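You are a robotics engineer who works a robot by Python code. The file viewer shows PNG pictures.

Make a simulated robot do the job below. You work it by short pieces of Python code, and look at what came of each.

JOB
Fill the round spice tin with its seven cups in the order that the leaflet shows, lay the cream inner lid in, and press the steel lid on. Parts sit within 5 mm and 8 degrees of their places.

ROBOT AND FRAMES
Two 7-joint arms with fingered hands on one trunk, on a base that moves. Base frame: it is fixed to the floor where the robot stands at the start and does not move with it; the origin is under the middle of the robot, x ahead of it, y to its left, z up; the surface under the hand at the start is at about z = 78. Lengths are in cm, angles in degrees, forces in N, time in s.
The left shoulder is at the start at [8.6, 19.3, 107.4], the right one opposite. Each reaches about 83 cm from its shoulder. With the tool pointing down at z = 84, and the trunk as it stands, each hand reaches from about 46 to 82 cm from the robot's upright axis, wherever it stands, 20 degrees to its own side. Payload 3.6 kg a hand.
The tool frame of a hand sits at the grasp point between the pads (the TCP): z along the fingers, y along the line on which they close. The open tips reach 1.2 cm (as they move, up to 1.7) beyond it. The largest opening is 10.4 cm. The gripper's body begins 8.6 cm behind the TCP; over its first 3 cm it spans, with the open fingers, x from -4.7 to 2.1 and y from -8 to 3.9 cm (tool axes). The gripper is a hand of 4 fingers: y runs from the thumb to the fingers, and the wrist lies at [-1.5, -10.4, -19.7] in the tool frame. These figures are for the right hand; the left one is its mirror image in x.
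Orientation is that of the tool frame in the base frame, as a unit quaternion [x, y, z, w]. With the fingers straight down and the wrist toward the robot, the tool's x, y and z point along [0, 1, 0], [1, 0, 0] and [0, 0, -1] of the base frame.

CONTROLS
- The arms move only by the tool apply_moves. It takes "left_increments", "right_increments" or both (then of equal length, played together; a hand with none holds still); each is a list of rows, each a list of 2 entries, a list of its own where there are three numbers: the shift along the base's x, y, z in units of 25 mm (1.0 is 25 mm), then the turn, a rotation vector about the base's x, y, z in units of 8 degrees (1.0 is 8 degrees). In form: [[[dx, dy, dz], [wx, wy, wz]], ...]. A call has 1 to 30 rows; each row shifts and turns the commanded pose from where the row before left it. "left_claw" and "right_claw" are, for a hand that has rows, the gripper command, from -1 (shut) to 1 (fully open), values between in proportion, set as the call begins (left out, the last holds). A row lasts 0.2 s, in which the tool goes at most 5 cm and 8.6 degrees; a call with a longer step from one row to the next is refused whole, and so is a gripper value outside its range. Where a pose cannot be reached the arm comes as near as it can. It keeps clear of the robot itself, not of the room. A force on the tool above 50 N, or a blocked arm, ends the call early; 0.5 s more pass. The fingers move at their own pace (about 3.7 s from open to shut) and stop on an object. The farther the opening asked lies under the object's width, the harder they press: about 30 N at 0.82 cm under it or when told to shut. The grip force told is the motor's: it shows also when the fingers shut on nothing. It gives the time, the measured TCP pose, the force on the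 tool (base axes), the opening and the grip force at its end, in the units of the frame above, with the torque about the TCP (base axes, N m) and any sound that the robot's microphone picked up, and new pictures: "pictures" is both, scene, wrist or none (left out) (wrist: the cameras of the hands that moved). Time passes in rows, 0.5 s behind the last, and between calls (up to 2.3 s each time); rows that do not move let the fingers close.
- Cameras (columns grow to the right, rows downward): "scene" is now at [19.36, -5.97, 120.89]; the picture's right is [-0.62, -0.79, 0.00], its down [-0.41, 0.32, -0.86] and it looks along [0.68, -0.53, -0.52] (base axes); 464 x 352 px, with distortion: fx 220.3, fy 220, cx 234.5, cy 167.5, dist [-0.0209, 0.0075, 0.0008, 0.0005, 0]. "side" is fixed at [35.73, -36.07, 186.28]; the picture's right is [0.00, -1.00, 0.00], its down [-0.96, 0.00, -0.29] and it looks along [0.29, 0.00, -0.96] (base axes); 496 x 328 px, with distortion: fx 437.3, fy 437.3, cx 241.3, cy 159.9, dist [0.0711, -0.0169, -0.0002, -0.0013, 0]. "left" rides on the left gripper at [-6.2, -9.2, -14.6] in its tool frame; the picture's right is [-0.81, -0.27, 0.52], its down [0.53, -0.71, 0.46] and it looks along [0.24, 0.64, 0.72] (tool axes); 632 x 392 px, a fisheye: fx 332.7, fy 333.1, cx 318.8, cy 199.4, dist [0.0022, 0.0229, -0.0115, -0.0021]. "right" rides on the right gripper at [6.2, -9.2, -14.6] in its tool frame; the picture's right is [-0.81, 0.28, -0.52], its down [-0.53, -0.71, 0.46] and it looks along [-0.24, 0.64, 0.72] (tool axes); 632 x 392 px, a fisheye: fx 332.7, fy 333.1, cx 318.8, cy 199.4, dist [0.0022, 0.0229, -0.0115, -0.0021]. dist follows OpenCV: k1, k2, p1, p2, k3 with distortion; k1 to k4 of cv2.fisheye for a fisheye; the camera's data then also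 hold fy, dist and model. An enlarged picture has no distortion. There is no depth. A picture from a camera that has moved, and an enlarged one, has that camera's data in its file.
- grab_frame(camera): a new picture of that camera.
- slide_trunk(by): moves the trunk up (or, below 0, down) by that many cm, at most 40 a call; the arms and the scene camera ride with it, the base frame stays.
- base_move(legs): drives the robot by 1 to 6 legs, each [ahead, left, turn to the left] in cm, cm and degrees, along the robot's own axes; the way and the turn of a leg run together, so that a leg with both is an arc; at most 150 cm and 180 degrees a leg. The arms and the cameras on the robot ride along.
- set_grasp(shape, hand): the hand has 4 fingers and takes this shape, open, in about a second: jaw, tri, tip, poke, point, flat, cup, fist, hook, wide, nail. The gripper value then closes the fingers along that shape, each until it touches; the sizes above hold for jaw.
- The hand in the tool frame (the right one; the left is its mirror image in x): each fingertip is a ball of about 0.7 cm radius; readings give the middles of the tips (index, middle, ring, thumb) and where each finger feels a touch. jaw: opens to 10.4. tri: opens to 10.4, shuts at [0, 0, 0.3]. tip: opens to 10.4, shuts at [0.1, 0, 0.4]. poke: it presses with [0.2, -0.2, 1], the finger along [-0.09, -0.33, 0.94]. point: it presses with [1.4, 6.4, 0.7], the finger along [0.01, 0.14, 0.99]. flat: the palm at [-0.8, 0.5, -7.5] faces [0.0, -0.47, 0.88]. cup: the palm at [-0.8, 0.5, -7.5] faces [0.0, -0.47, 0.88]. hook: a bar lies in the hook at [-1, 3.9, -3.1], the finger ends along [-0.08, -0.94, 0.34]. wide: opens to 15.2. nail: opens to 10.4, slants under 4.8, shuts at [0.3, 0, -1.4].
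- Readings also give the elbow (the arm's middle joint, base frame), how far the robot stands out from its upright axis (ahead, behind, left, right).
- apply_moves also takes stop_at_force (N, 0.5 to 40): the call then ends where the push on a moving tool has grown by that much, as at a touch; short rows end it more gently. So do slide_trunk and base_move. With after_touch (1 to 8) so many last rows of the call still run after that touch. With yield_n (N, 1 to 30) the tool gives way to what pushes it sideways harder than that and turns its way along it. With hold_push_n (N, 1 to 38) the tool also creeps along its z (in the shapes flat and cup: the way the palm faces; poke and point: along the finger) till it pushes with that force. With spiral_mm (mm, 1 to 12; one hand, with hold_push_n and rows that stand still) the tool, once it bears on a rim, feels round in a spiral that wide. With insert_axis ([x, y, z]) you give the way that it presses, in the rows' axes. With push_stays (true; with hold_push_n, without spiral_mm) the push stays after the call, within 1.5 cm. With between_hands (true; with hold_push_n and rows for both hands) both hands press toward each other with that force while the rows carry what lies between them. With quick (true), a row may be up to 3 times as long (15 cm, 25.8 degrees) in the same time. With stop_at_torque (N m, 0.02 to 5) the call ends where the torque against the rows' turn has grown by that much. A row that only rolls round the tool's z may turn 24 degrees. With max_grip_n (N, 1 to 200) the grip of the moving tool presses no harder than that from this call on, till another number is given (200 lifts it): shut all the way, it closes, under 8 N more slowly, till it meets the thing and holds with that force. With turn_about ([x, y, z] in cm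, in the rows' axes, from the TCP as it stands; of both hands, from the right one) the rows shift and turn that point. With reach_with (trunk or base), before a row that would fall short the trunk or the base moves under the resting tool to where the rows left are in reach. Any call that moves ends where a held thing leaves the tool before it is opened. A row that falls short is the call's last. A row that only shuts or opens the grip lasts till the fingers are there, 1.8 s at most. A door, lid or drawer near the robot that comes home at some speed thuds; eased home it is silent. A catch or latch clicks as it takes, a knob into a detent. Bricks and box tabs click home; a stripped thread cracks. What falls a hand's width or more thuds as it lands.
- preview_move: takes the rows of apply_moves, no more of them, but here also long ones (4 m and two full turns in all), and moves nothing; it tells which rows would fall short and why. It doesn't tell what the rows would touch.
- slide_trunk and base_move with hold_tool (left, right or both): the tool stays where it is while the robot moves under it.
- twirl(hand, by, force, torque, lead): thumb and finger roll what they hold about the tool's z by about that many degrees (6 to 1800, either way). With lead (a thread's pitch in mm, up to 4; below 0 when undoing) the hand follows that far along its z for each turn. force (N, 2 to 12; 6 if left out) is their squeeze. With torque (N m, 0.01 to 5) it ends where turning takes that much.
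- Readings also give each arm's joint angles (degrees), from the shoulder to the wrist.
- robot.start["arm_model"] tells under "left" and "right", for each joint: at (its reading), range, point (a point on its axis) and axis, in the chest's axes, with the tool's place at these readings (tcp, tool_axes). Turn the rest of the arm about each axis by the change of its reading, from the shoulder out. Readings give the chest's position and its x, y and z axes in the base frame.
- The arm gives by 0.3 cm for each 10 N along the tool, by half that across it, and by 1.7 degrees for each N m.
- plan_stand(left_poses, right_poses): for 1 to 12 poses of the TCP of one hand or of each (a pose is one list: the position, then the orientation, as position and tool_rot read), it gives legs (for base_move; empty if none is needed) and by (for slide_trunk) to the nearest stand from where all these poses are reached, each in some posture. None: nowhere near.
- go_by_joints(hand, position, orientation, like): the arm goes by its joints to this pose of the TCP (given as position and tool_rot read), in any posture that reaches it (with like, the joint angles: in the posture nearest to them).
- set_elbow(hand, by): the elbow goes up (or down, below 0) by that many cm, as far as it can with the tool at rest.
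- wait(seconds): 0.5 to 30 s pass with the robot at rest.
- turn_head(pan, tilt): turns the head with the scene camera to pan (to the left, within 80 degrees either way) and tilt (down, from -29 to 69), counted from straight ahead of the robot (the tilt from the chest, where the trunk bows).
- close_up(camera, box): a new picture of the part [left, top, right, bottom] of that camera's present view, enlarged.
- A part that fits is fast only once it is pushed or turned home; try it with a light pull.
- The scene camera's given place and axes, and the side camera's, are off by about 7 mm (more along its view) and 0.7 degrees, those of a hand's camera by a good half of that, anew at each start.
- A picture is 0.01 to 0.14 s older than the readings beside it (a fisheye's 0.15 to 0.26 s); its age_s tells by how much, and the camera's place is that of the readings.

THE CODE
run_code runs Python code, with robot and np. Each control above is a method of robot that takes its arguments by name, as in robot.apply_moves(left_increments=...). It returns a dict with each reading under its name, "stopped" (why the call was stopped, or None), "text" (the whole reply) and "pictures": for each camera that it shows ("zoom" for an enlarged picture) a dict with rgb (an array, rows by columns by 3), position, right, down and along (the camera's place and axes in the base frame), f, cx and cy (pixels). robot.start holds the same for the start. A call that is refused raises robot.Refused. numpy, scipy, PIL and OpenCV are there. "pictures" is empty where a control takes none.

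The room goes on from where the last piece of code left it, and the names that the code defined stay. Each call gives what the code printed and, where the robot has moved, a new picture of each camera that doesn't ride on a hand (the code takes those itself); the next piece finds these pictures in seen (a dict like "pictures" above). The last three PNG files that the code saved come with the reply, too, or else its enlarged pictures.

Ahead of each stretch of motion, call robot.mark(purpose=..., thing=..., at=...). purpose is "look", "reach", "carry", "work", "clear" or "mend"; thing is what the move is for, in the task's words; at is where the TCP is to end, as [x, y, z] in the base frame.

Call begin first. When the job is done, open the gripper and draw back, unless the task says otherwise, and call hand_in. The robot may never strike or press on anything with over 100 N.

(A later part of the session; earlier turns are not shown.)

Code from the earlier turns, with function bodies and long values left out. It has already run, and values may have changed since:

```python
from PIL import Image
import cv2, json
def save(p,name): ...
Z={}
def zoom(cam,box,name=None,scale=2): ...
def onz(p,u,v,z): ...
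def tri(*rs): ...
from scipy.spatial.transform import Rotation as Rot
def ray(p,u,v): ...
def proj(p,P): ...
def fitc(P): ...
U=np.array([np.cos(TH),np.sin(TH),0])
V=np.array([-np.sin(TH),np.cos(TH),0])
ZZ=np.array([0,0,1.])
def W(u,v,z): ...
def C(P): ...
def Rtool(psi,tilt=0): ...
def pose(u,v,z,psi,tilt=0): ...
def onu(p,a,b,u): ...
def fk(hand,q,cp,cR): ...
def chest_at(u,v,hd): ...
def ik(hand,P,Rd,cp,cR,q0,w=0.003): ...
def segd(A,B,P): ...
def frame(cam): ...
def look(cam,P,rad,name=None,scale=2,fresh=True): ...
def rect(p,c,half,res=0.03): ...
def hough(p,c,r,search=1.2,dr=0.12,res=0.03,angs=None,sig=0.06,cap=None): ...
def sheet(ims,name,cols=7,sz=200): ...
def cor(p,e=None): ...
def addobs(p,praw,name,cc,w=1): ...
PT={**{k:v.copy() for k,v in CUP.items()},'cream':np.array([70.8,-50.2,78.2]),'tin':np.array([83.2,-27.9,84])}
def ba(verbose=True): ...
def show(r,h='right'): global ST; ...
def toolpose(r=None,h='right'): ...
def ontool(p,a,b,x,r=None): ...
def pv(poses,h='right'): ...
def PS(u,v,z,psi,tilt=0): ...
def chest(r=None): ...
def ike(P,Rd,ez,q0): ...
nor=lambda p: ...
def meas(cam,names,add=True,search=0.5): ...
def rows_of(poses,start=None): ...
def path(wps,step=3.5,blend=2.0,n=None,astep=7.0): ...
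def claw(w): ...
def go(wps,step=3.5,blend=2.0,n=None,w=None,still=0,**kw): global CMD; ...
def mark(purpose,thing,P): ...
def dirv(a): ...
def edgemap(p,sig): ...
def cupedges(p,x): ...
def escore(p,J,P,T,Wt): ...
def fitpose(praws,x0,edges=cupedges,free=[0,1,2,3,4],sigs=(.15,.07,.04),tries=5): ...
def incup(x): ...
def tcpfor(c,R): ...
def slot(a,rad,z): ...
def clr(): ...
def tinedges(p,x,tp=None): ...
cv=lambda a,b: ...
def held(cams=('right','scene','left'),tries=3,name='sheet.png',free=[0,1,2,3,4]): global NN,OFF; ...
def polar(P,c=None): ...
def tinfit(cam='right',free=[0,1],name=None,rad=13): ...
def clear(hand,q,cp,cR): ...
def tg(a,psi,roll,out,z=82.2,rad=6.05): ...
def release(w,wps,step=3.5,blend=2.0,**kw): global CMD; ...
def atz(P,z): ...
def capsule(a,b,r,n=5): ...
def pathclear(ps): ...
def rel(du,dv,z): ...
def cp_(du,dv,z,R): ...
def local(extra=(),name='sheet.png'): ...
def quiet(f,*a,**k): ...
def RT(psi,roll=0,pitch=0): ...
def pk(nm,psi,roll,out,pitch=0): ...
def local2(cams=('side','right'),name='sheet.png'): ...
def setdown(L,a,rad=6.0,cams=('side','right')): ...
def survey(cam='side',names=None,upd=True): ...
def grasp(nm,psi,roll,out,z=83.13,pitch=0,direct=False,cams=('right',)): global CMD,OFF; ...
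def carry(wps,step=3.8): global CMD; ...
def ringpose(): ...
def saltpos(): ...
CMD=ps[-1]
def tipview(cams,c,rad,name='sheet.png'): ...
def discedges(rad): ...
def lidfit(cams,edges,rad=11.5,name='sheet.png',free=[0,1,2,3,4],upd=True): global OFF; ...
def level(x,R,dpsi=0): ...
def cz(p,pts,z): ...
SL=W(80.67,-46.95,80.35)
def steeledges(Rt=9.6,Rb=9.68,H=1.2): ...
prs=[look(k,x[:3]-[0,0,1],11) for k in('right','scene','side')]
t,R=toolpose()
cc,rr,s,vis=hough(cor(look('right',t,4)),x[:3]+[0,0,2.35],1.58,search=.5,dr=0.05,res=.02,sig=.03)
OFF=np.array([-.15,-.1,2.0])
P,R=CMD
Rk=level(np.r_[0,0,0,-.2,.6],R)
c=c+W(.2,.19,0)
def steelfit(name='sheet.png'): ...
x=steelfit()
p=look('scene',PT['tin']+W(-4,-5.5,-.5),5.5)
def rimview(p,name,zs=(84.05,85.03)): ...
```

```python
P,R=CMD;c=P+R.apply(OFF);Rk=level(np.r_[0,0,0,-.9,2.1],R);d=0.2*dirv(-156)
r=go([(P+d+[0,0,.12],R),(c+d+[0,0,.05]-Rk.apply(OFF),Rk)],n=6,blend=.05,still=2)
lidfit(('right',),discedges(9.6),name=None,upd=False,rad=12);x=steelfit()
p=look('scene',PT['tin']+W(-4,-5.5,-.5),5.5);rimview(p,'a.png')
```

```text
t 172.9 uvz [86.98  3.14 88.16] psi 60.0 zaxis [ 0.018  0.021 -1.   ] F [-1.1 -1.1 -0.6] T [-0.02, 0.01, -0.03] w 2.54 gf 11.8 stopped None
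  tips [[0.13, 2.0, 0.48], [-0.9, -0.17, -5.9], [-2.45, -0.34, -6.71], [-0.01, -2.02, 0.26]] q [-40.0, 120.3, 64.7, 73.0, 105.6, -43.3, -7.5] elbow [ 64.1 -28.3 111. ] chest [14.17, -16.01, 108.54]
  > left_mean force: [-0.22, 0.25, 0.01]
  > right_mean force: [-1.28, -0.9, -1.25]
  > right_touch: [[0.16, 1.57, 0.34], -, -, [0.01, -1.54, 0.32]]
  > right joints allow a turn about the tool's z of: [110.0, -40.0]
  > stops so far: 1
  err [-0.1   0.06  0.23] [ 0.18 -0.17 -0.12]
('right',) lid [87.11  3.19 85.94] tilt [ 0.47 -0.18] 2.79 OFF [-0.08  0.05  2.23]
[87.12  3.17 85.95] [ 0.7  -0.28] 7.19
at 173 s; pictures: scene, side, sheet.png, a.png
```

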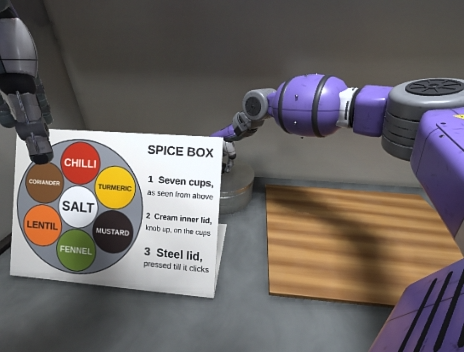

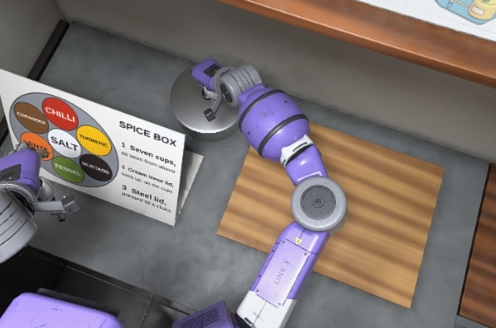

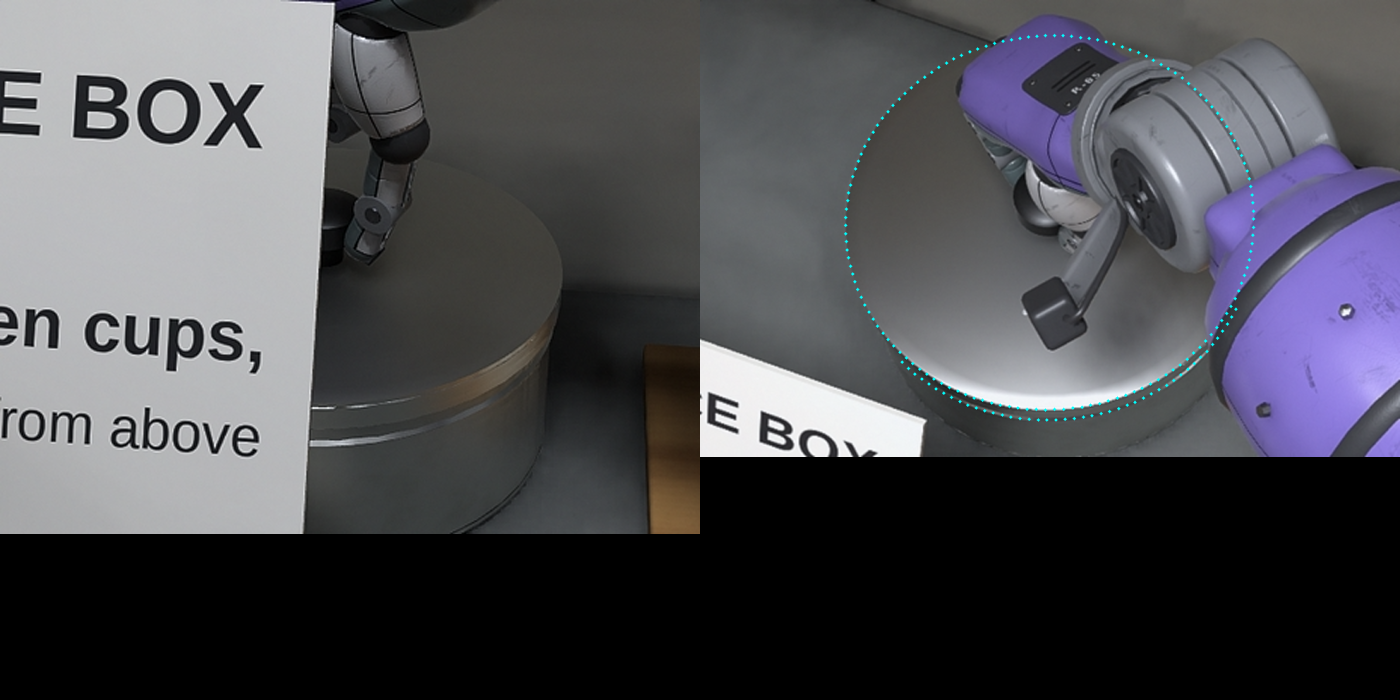

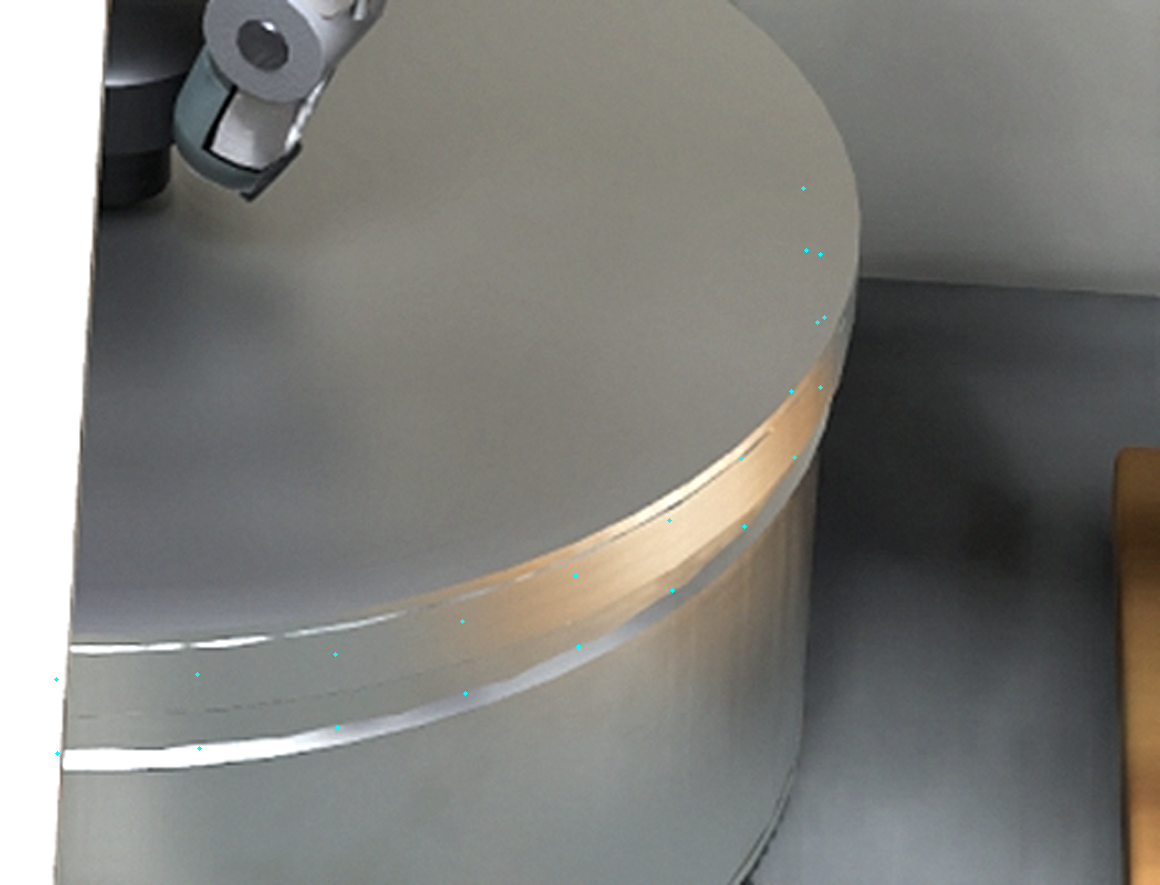

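```python
P,R=CMD
mark('work','steel lid',P-[0,0,.8])
r=go([(P+W(.04,.04,-1.2),R)],n=10,stop_at_force=14)
lidfit(('right',),discedges(9.6),name=None,upd=False,rad=12)
p=look('scene',PT['tin']+W(-4,-5.5,-.5),5.5);rimview(p,'a.png')
```

```text
t 175.1 uvz [87.13  3.11 87.44] psi 60.1 zaxis [ 0.018  0.025 -1.   ] F [-0.4 -2.7  7.7] T [-0.04, 0.08, 0.0] w 2.66 gf 12.0 stopped None
  tips [[0.13, 2.0, 0.48], [-0.85, -0.34, -5.85], [-2.45, -0.34, -6.71], [-0.01, -2.02, 0.26]] q [-40.9, 120.4, 64.5, 72.9, 105.6, -42.0, -7.7] elbow [ 63.9 -29.  111. ] chest [14.05, -16.08, 108.63]
  > right_touch: [[0.05, 1.45, 0.43], -, -, [-0.03, -1.61, 0.31]]
  > right joints allow a turn about the tool's z of: [110.0, -50.0]
  > stops so far: 1
  err [ 0.01 -0.01  0.71] [ 0.41 -0.19 -0.01]
('right',) lid [87.13  3.05 85.53] tilt [ 0.13 -0.3 ] 2.73 OFF [-0.03 -0.11  1.91]
at 175 s; pictures: scene, side, a.png
```

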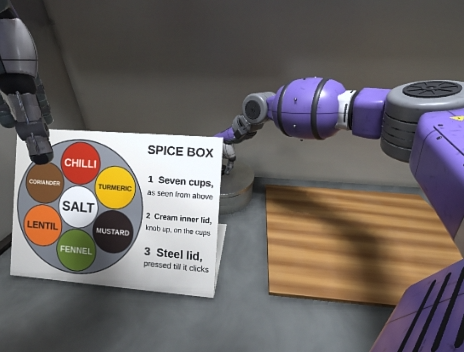

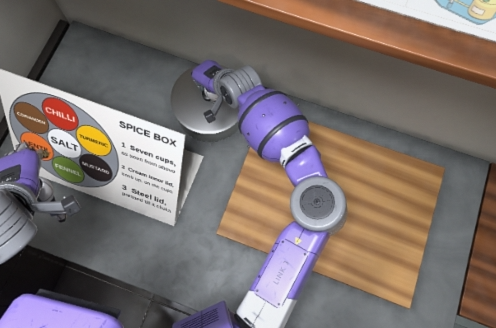

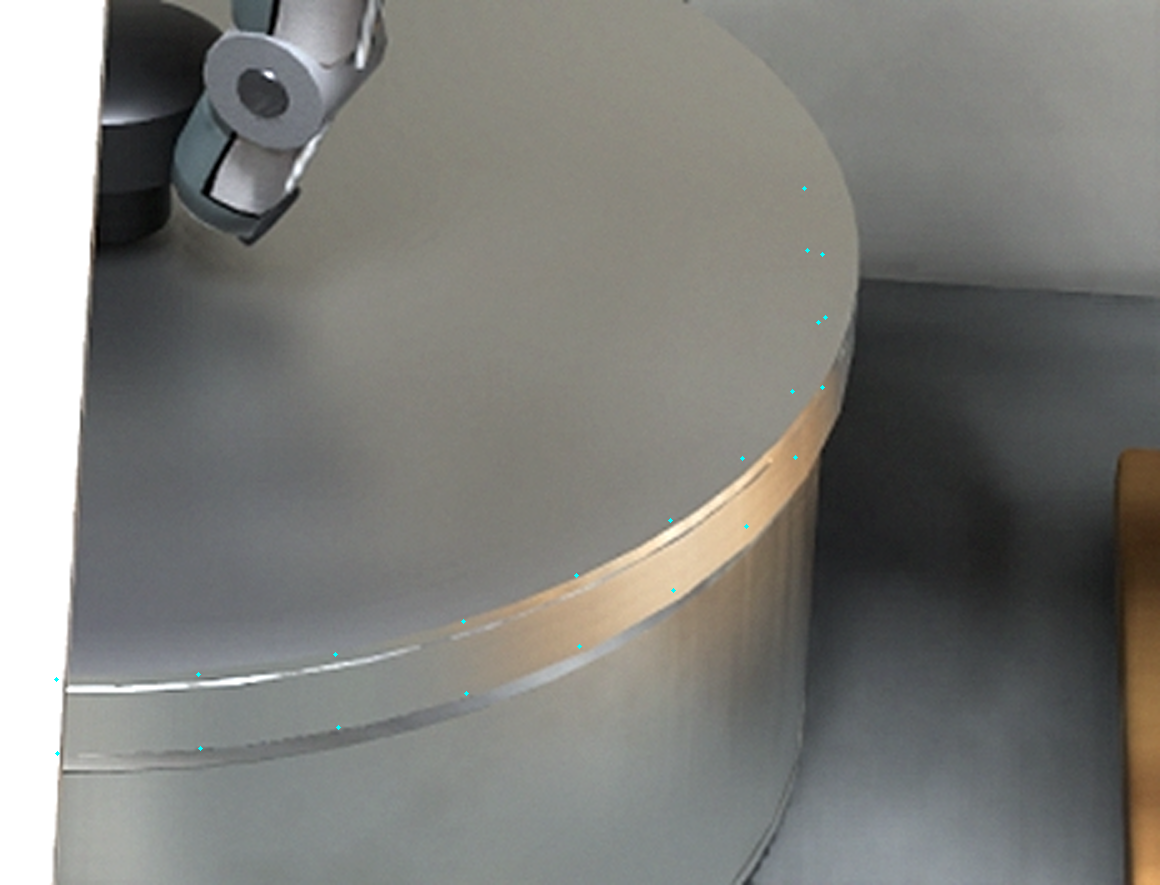

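```python
P,R=CMD
r=go([(P+W(0,-.05,-1.1),R)],n=9,stop_at_force=16,w=0,max_grip_n=16)
lidfit(('right',),discedges(9.6),name=None,upd=False,rad=12)
p=look('scene',PT['tin']+W(-4,-5.5,-.5),5.5);rimview(p,'a.png')
```

```text
t 177.1 uvz [86.97  3.1  86.7 ] psi 60.0 zaxis [ 0.018  0.027 -0.999] F [-1.8 -2.  12.5] T [-0.14, 0.32, 0.03] w 2.63 gf 16.5 stopped None
  tips [[0.08, 1.78, 0.38], [-0.86, -0.18, -5.87], [-2.45, -0.34, -6.71], [0.17, -1.9, 0.21]] q [-41.7, 120.4, 64.3, 72.8, 105.8, -41.0, -7.9] elbow [ 64.3 -28.7 110.7] chest [14.03, -16.08, 108.63]
  > right_touch: [[0.07, 1.66, -0.17], -, -, [0.27, -1.92, 0.5]]
  > right joints allow a turn about the tool's z of: [110.0, -40.0]
  > heard: snap
  > stops so far: 1
  err [-0.14  0.02  1.07] [ 0.52 -0.2  -0.11]
('right',) lid [86.87  3.09 85.1 ] tilt [-0.41  0.18] 2.69 OFF [ 0.09 -0.11  1.6 ]
at 177 s; pictures: scene, side, a.png
```

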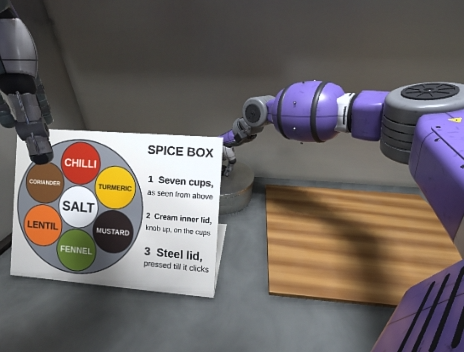

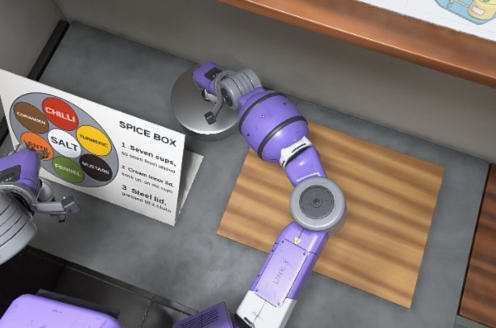

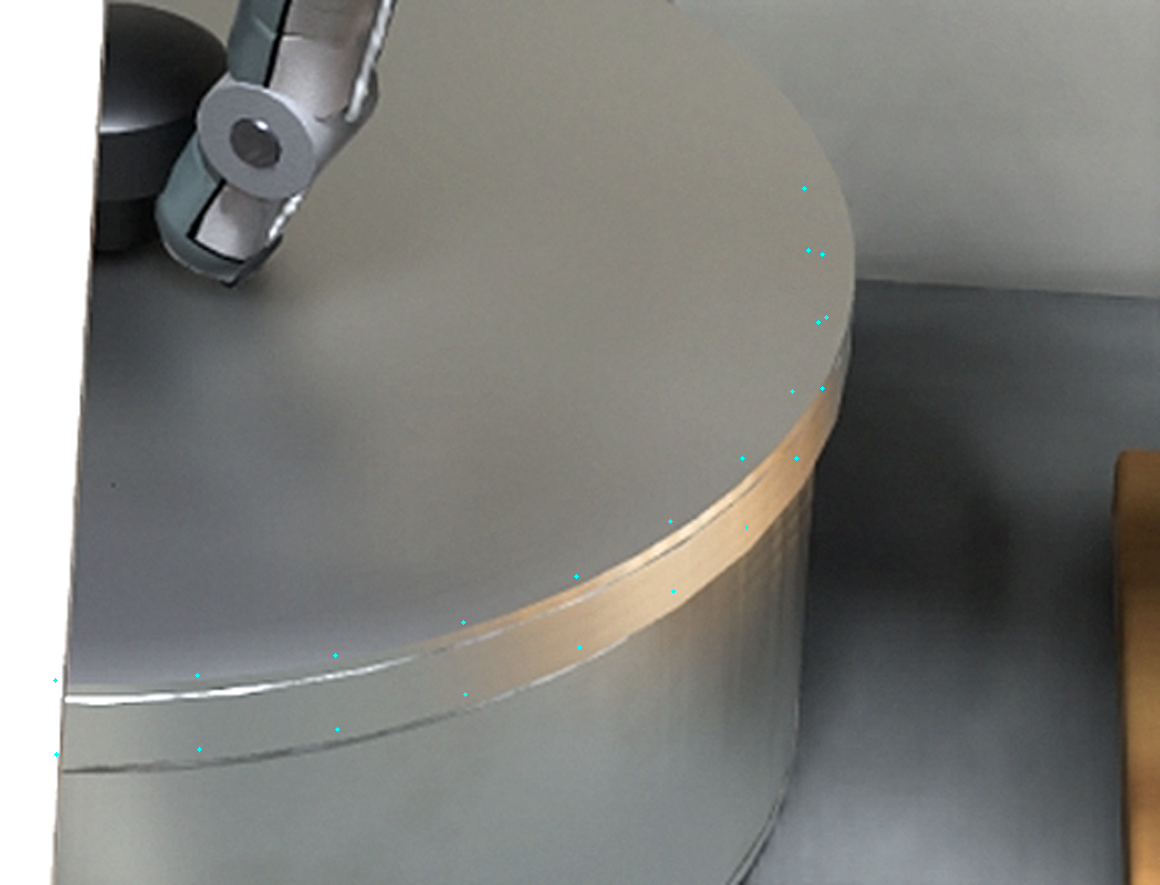

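```python
P,R=CMD
mark('work','steel lid',P+[0,0,1.35])
r=go([(P+[0,0,1.35],R)],n=8,still=3)
lidfit(('right',),discedges(9.6),name=None,upd=False,rad=12)
p=look('scene',PT['tin']+W(-4,-5.5,-.5),5.5);rimview(p,'a.png')
```

```text
t 179.4 uvz [87.06  3.18 87.08] psi 60.1 zaxis [ 0.02   0.022 -1.   ] F [-0.   0.6 -1.6] T [-0.02, 0.03, 0.0] w 2.42 gf 16.3 stopped None
  tips [[0.19, 1.69, 0.4], [-0.86, -0.18, -5.87], [-2.45, -0.34, -6.71], [0.0, -2.01, 0.19]] q [-40.8, 120.3, 64.2, 73.1, 105.7, -41.7, -7.7] elbow [ 63.8 -28.9 111.1] chest [14.12, -16.03, 108.59]
  > left_mean force: [-0.09, -0.25, -0.38]
  > right_mean force: [-0.31, -0.33, -2.0]
  > right_touch: [[0.23, 1.55, -0.05], -, -, [0.0, -1.75, -0.02]]
  > right joints allow a turn about the tool's z of: [110.0, -50.0]
  > heard: pop
  > stops so far: 1
  err [-0.06  0.11  0.1 ] [ 0.29 -0.3  -0.01]
('right',) lid [87.03  3.08 85.95] tilt [ 0.65 -1.07] 2.64 OFF [-0.03 -0.14  1.13]
at 179 s; pictures: scene, side, a.png
```

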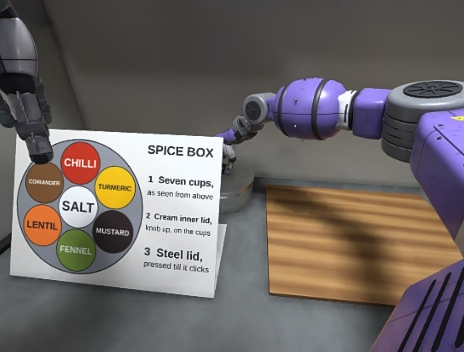

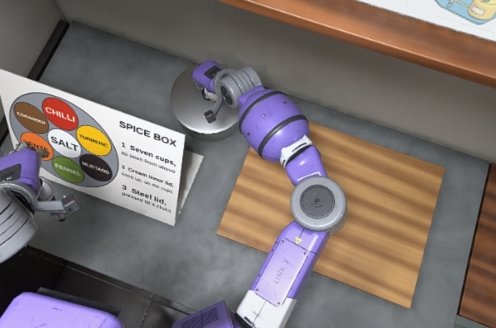

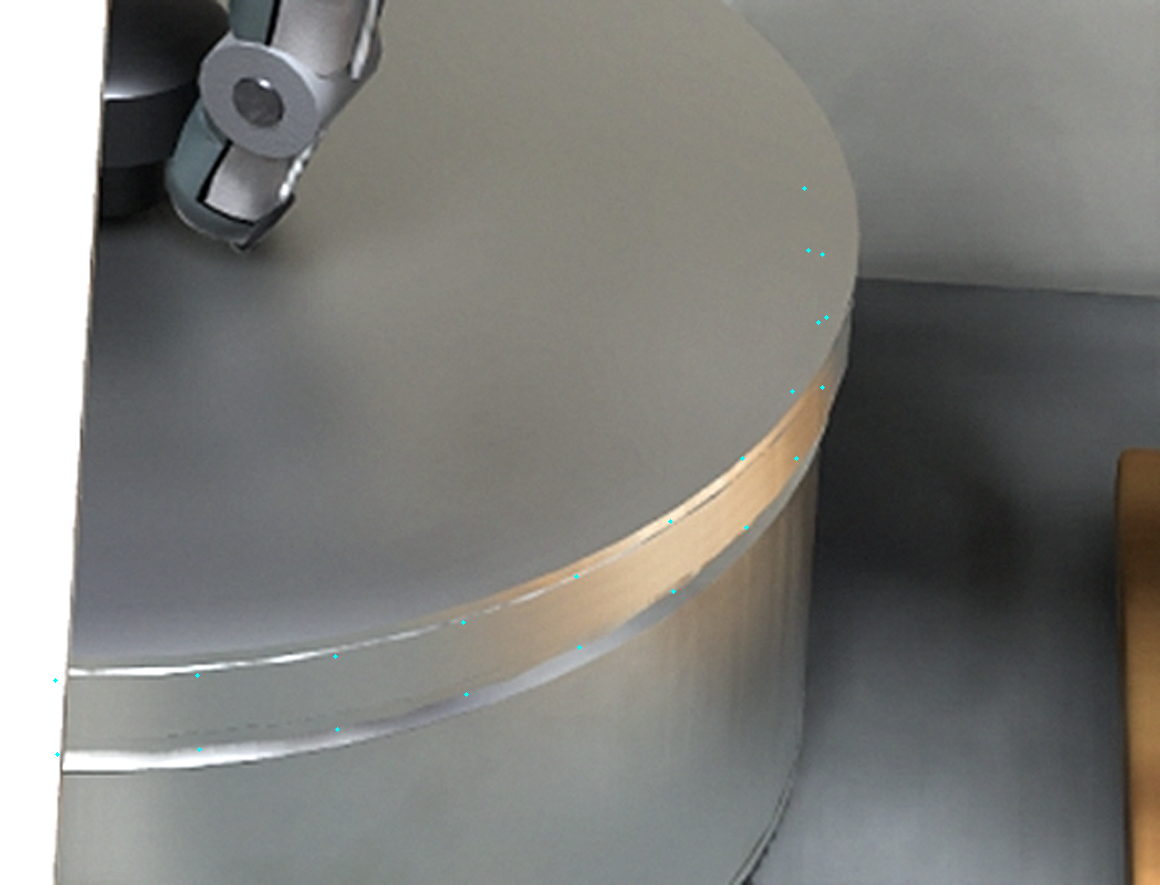

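```python
P,R=CMD;PAL=P.copy()
mark('work','steel lid',P+[0,0,1.4])
r=go([(P+[0,0,1.4],R)],n=5,w=0,max_grip_n=13)
OFF=np.array([0,-.1,1.4])
lidfit(('right',),discedges(9.6),name=None,upd=False,rad=12);x=steelfit()
p=look('scene',PT['tin']+W(-4,-5.5,-.5),5.5);rimview(p,'a.png')
```

```text
t 180.9 uvz [87.15  3.08 88.43] psi 60.1 zaxis [ 0.022  0.022 -1.   ] F [ 0.7 -0.2 -1.9] T [-0.03, -0.02, 0.0] w 2.42 gf 13.0 stopped None
  tips [[0.17, 1.65, 0.34], [-0.86, -0.18, -5.87], [-2.45, -0.34, -6.71], [0.18, -1.99, 0.29]] q [-39.3, 120.3, 64.4, 72.9, 106.0, -43.5, -7.8] elbow [ 64.  -28.8 111.2] chest [14.11, -16.04, 108.59]
  > right_touch: [[0.14, 1.64, 0.13], -, -, [0.09, -1.62, -0.1]]
  > right joints allow a turn about the tool's z of: [110.0, -40.0]
  > stops so far: 1
  err [0.04 0.   0.05] [ 0.28 -0.41 -0.01]
('right',) lid [87.1   3.09 87.69] tilt [ 0.23 -8.51] 2.31 OFF [ 0.06 -0.04  0.74]
[87.17  3.02 87.37] [ 0.09 -2.96] 7.37
at 181 s; pictures: scene, side, sheet.png, a.png
```

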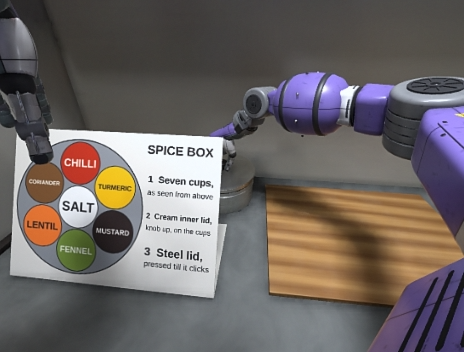

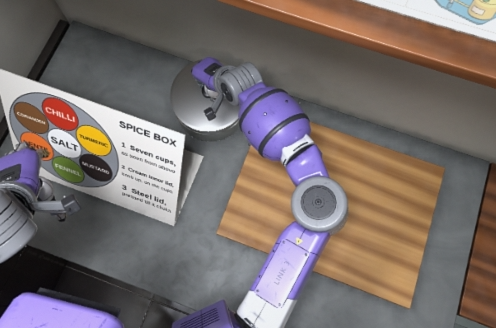

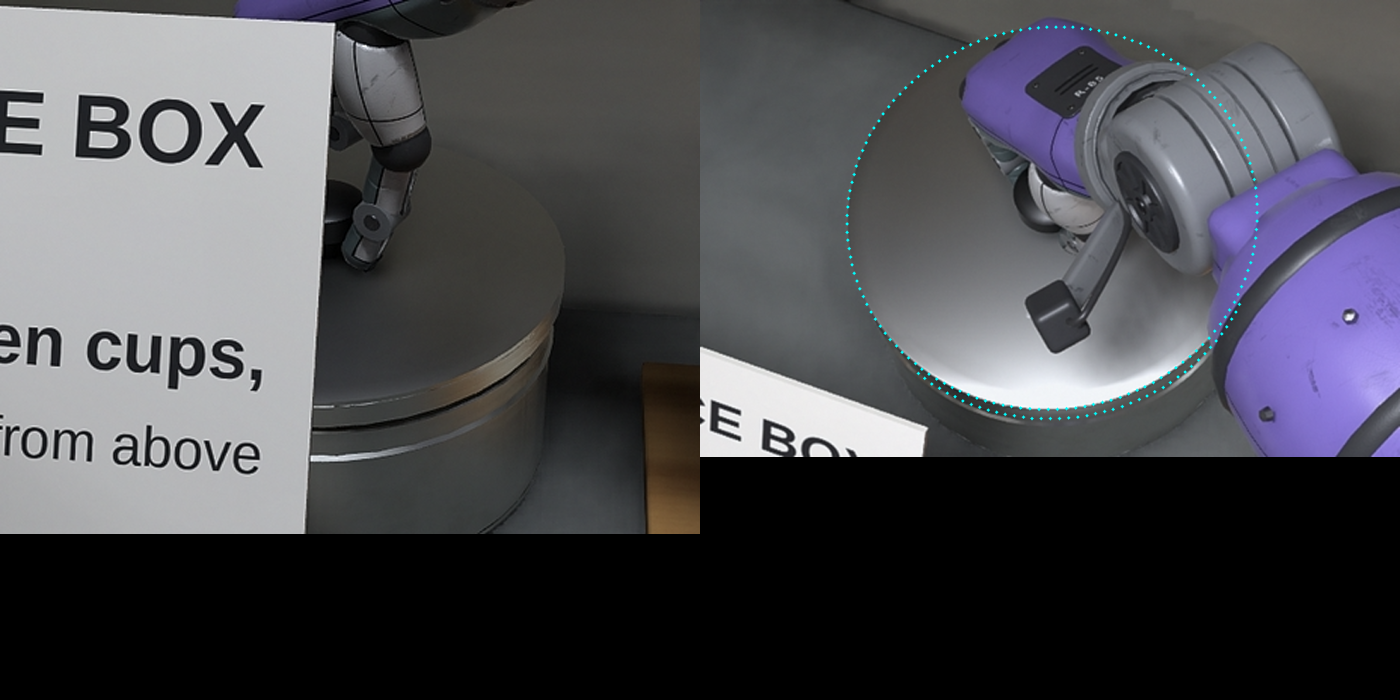

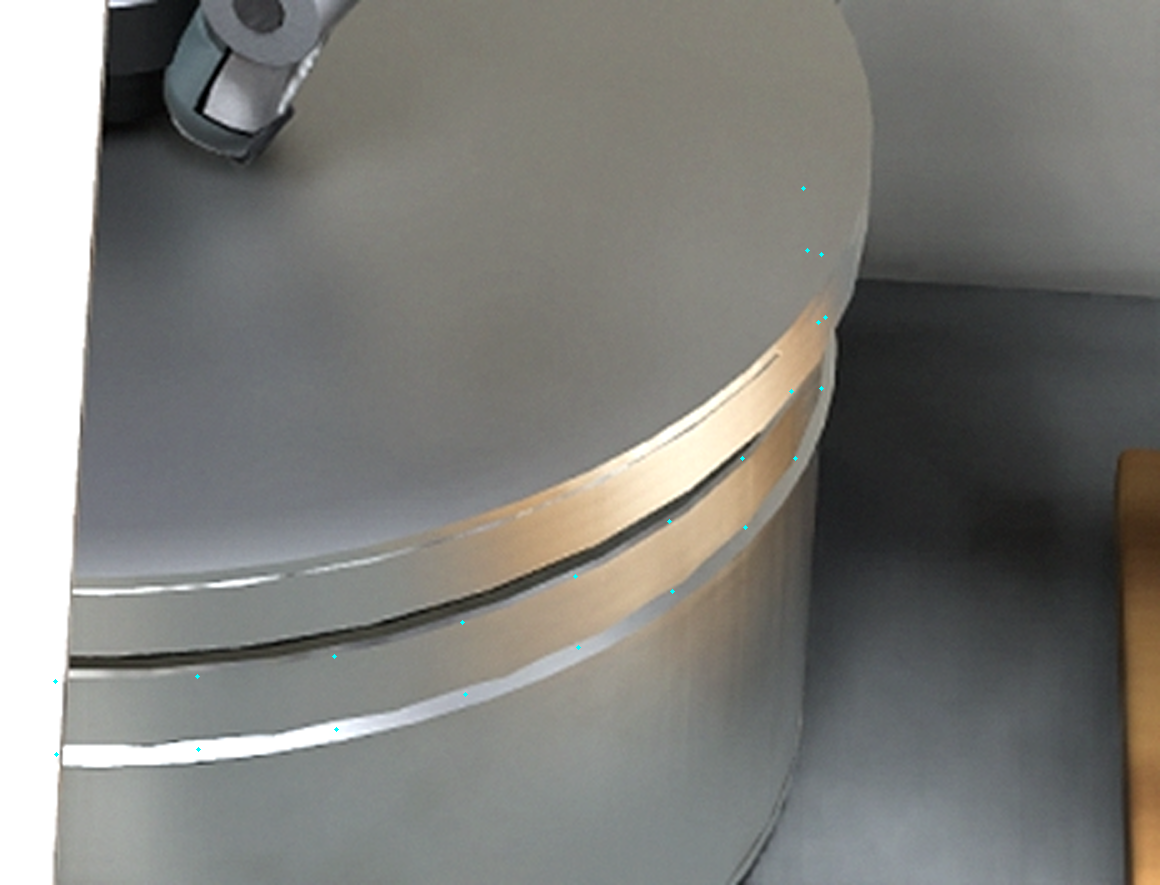

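```python
OFF=incup(x)[0];P,R=CMD;c=P+R.apply(OFF);Rk=level(np.r_[0,0,0,0,-2.8],R)
r=go([(c+W(-.03,.1,-.7)-Rk.apply(OFF),Rk)],n=5)
x=steelfit()
```

```text
t 182.1 uvz [86.99  3.19 87.87] psi 59.9 zaxis [-0.028  0.028 -0.999] F [-0.7  0.3 -1.3] T [0.0, -0.02, -0.01] w 2.37 gf 12.8 stopped None
  tips [[0.17, 1.65, 0.34], [-0.86, -0.18, -5.87], [-2.45, -0.34, -6.71], [-0.06, -2.01, 0.35]] q [-41.2, 121.3, 65.5, 69.9, 109.9, -44.9, -10.6] elbow [ 64.  -28.1 111. ] chest [14.11, -16.03, 108.59]
  > right_touch: [[0.11, 1.61, 0.05], -, -, [0.19, -1.57, -0.13]]
  > right joints allow a turn about the tool's z of: [100.0, -40.0]
  > stops so far: 1
  err [-0.14  0.01  0.19] [ 0.62 -0.36 -0.21]
[87.1   3.14 86.63] [ 0.34 -0.29] 7.19
at 182 s; pictures: scene, side, sheet.png
```

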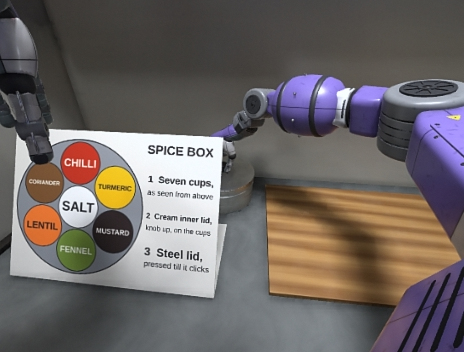

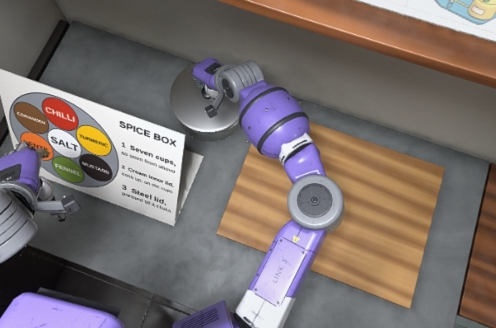

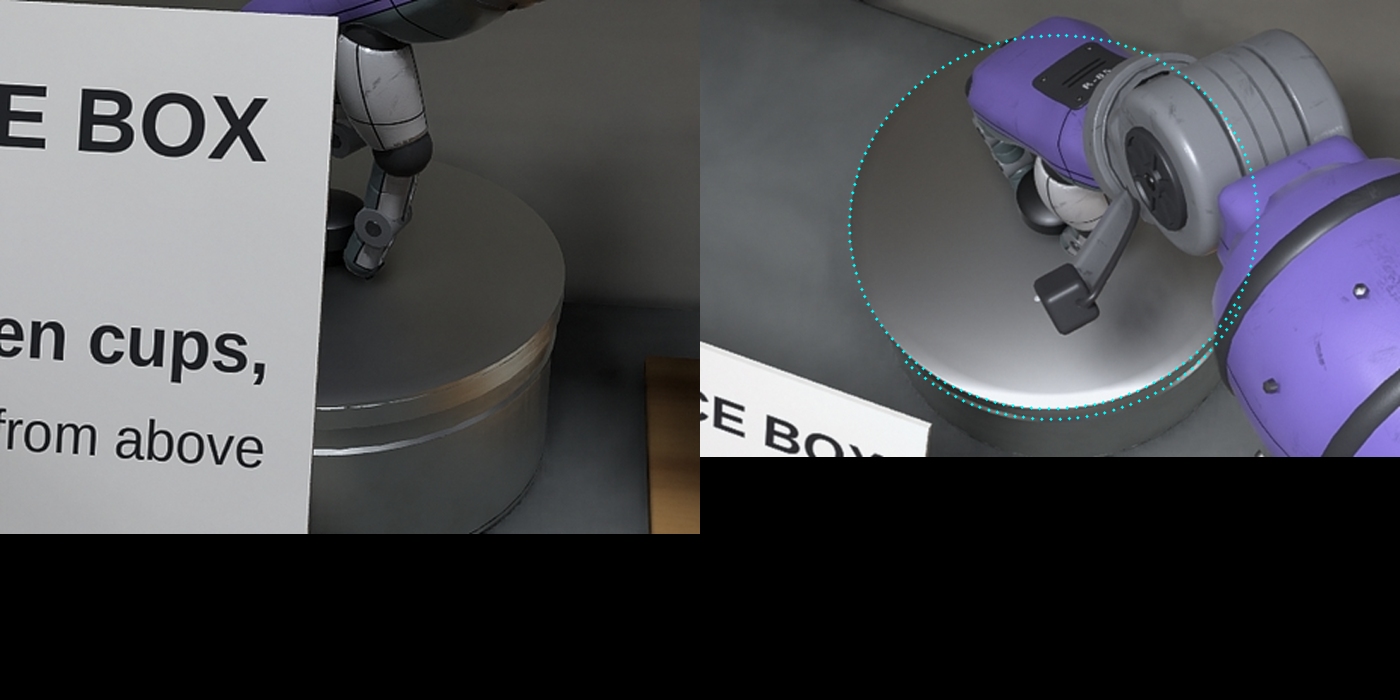

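```python
OFF=incup(x)[0];P,R=CMD
mark('work','steel lid',P-[0,0,1.4])
r=go([(P+W(.02,.01,-1.5),R)],n=10,stop_at_force=5)
x=steelfit()
p=look('scene',PT['tin']+W(-4,-5.5,-.5),5.5);rimview(p,'a.png')
```

```text
t 184.6 uvz [86.98  3.18 86.83] psi 59.9 zaxis [-0.03   0.027 -0.999] F [-0.5 -0.4  0.3] T [-0.03, 0.08, -0.02] w 2.37 gf 13.5 stopped stopped in row 10 (right hand): the force on the tool changed by as much as was asked; the commanded pose now lies on the row's line, as far along as the tool got
  tips [[0.17, 1.65, 0.34], [-0.86, -0.18, -5.87], [-2.45, -0.34, -6.71], [-0.06, -2.01, 0.35]] q [-42.4, 121.6, 65.2, 69.5, 110.2, -43.7, -11.0] elbow [ 64.2 -28.  111. ] chest [14.09, -16.04, 108.59]
  > right_touch: [[0.11, 1.63, 0.02], -, -, [0.14, -1.79, 0.3]]
  > right joints allow a turn about the tool's z of: [100.0, -40.0]
  > stops so far: 1
  > stopped in row 10 (right hand): the force on the tool changed by as much as was asked; the commanded pose now lies on the row's line, as far along as the tool got
  err [0. 0. 0.] [0. 0. 0.]
[87.15  3.13 85.58] [ 0.14 -0.03] 6.89
at 185 s; pictures: scene, side, sheet.png, a.png
```

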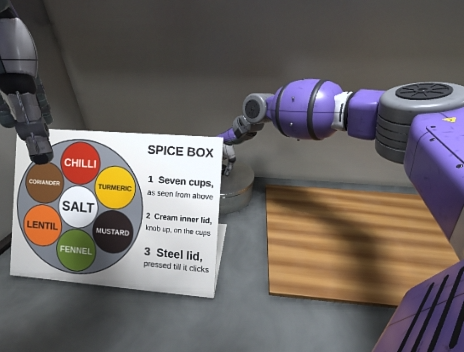

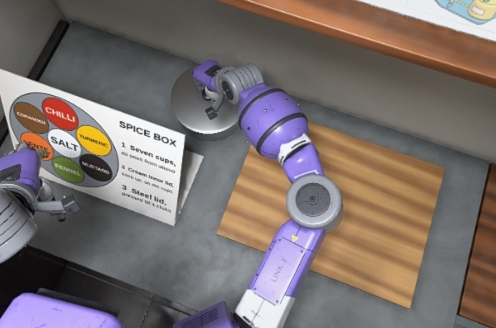

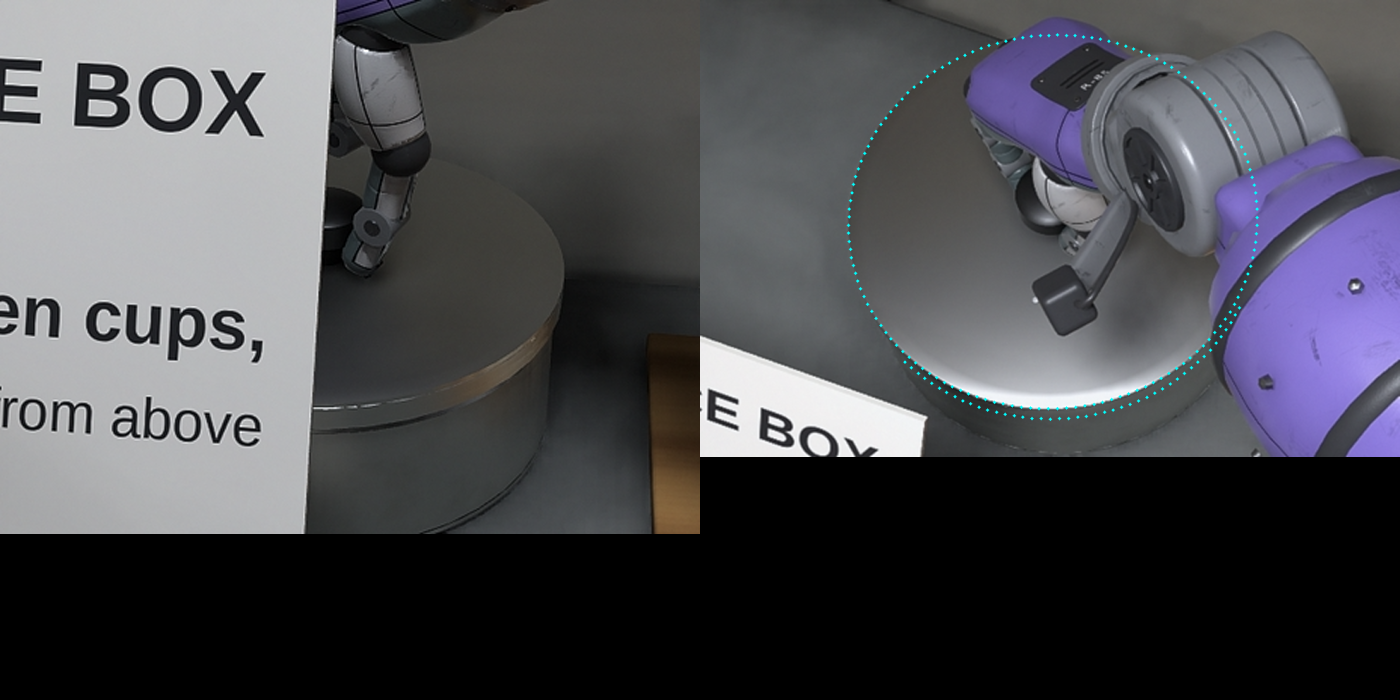

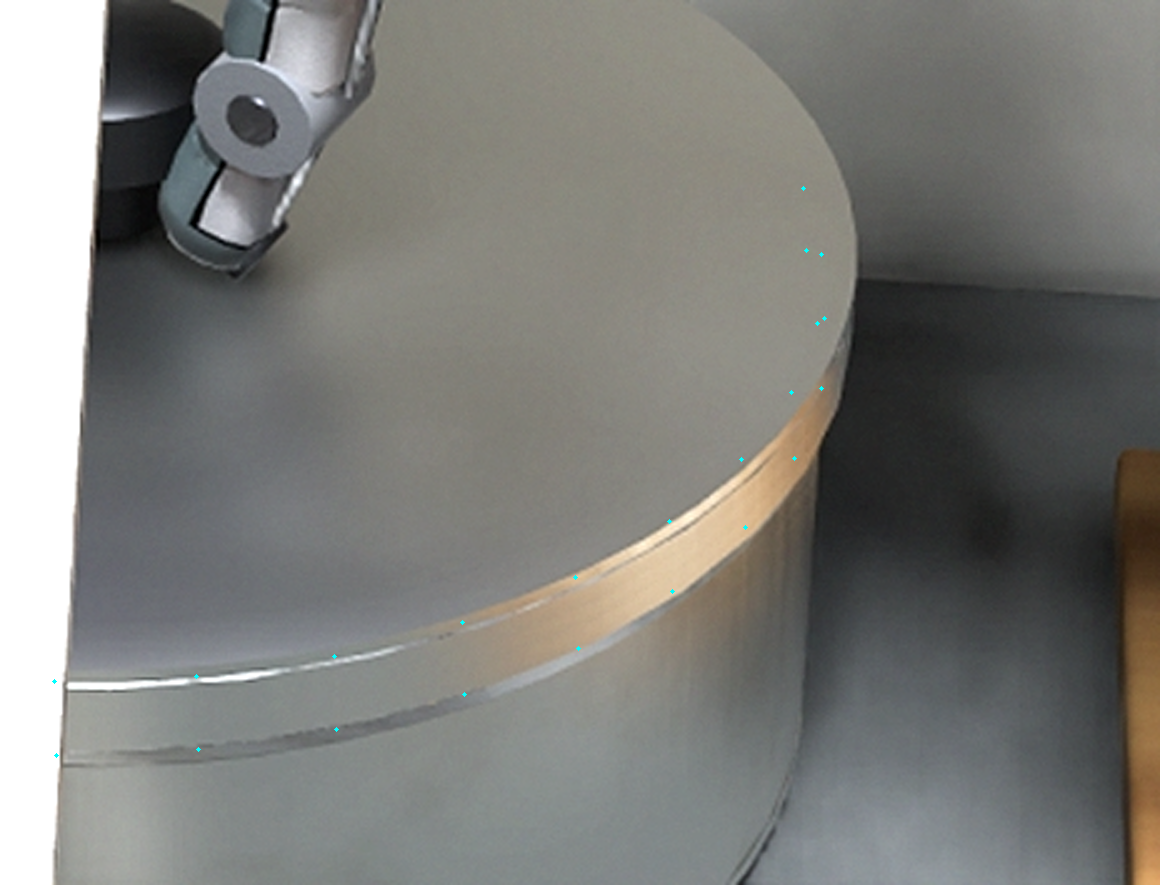

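```python
P,R=CMD;P0=P.copy()
r=go([(P+W(0,0,-2.0),R)],n=11,still=2,stop_at_force=26)
x=steelfit()
p=look('scene',PT['tin']+W(-4,-5.5,-.5),5.5);rimview(p,'a.png')
```

```text
t 187.2 uvz [87.06  3.28 86.56] psi 59.9 zaxis [-0.028  0.024 -0.999] F [-0.1 -0.8  3.7] T [-0.07, 0.12, -0.02] w 2.44 gf 13.0 stopped stopped in row 11 (right hand): the force on the tool changed by as much as was asked; the commanded pose now lies on the row's line, as far along as the tool got
  tips [[0.09, 1.57, 0.3], [-0.83, -0.32, -5.85], [-2.45, -0.34, -6.71], [0.05, -2.1, 0.22]] q [-42.5, 121.9, 65.1, 69.0, 110.7, -43.5, -11.4] elbow [ 64.  -27.9 110.5] chest [14.12, -16.12, 108.57]
  > right_touch: [[0.2, 1.47, 0.12], -, -, [0.04, -1.98, 0.28]]
  > right joints allow a turn about the tool's z of: [100.0, -40.0]
  > heard: snap
  > stops so far: 1
  > stopped in row 11 (right hand): the force on the tool changed by as much as was asked; the commanded pose now lies on the row's line, as far along as the tool got
  err [0. 0. 0.] [0. 0. 0.]
[87.04  3.05 85.57] [0.17 0.22] 6.59
at 187 s; pictures: scene, side, sheet.png, a.png
```

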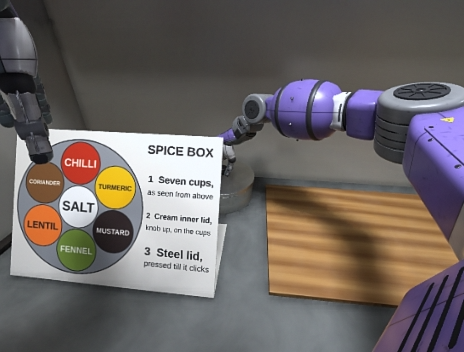

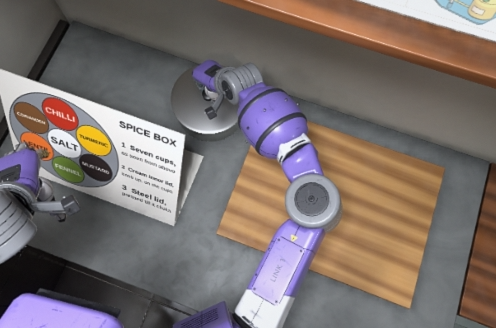

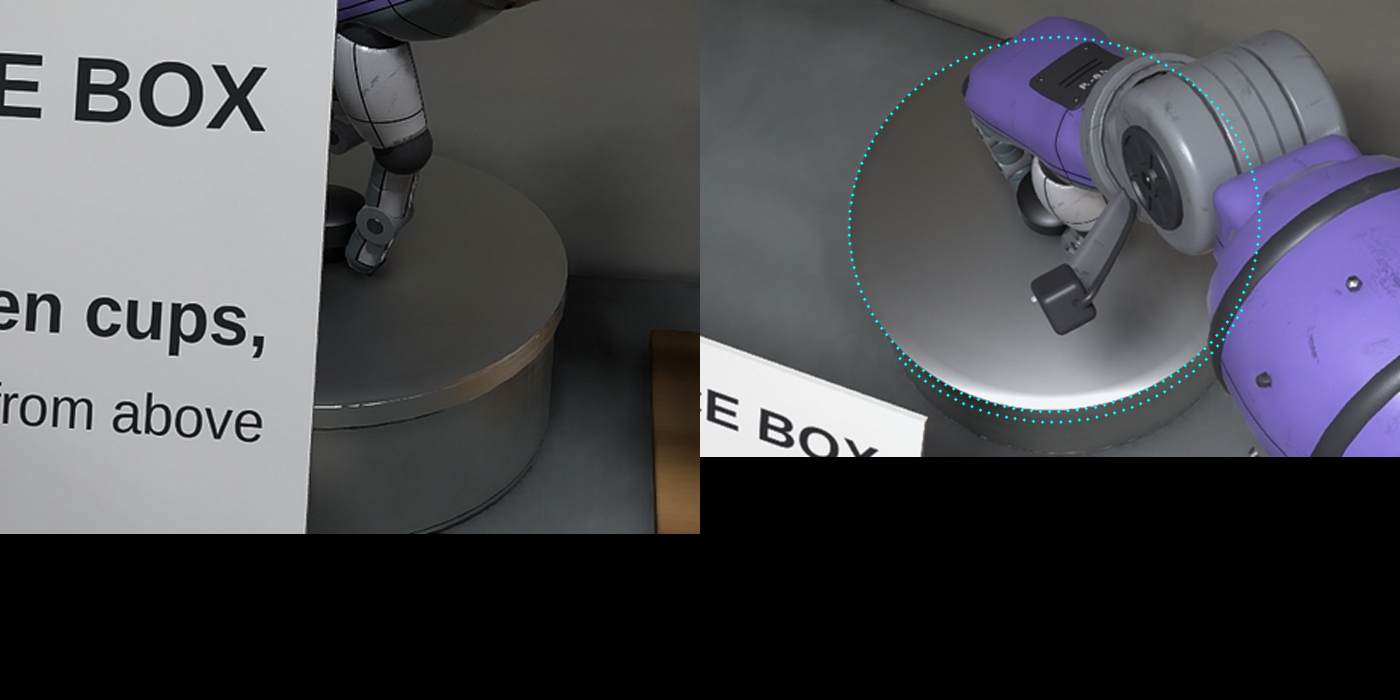

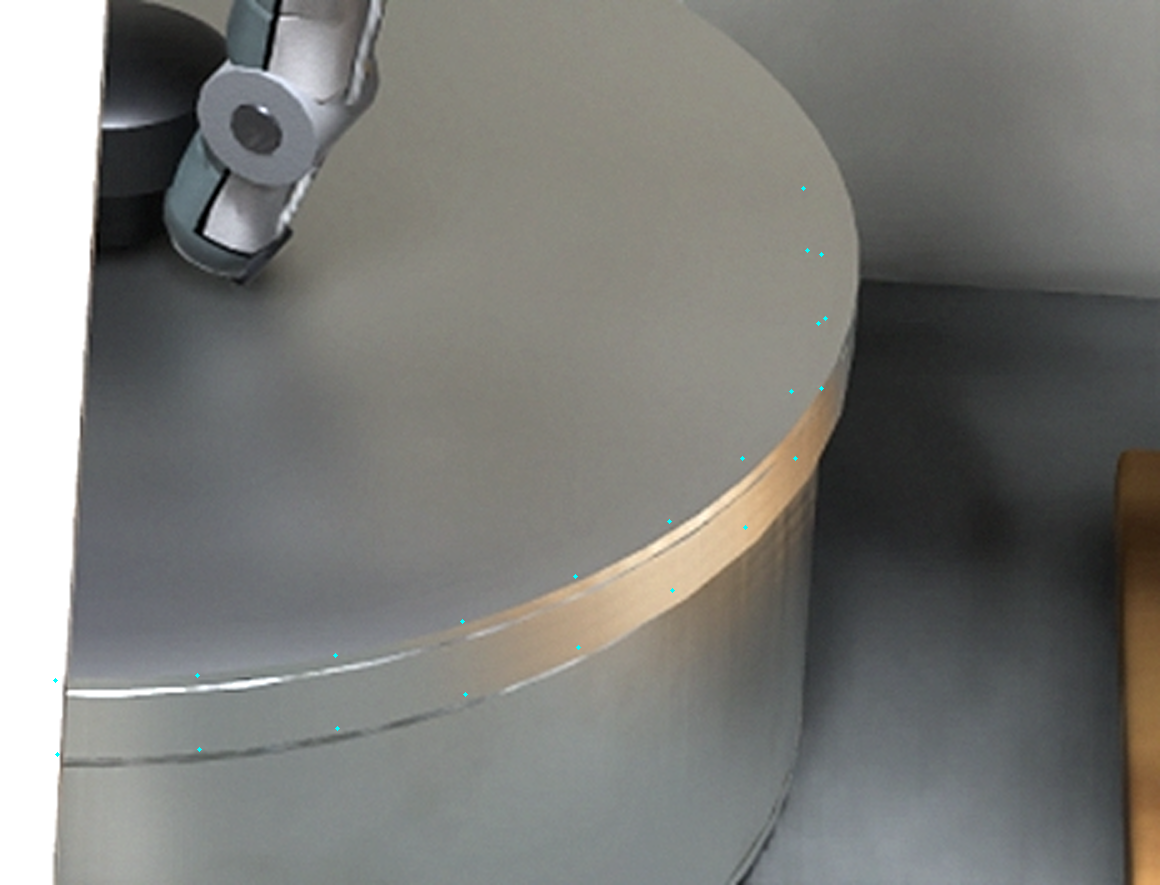

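```python
P,R=CMD
mark('work','steel lid',P+[0,0,.4])
r=go([(P+[0,0,.42],R)],n=9,still=4,stop_at_force=7)
p=look('scene',PT['tin']+W(-4,-5.5,-.5),5.5);rimview(p,'a.png')
```

```text
t 190.1 uvz [87.03  3.22 86.58] psi 59.9 zaxis [-0.032  0.023 -0.999] F [-0.2  0.2 -4.6] T [0.03, -0.01, -0.02] w 2.38 gf 13.0 stopped None
  tips [[0.03, 1.61, 0.41], [-0.83, -0.32, -5.85], [-2.45, -0.34, -6.71], [0.05, -2.1, 0.22]] q [-42.3, 121.7, 64.9, 69.5, 110.5, -43.5, -11.1] elbow [ 63.9 -27.8 110.9] chest [14.2, -16.01, 108.61]
  > left_mean force: [0.24, -0.07, -0.12]
  > right_mean force: [-0.25, 0.96, -5.1]
  > right_touch: [[0.07, 1.52, 0.01], -, -, [0.01, -1.7, -0.08]]
  > right joints allow a turn about the tool's z of: [100.0, -40.0]
  > stops so far: 1
  err [-0.03 -0.06 -0.4 ] [-0.1   0.24  0.  ]
at 190 s; pictures: scene, side, a.png
```

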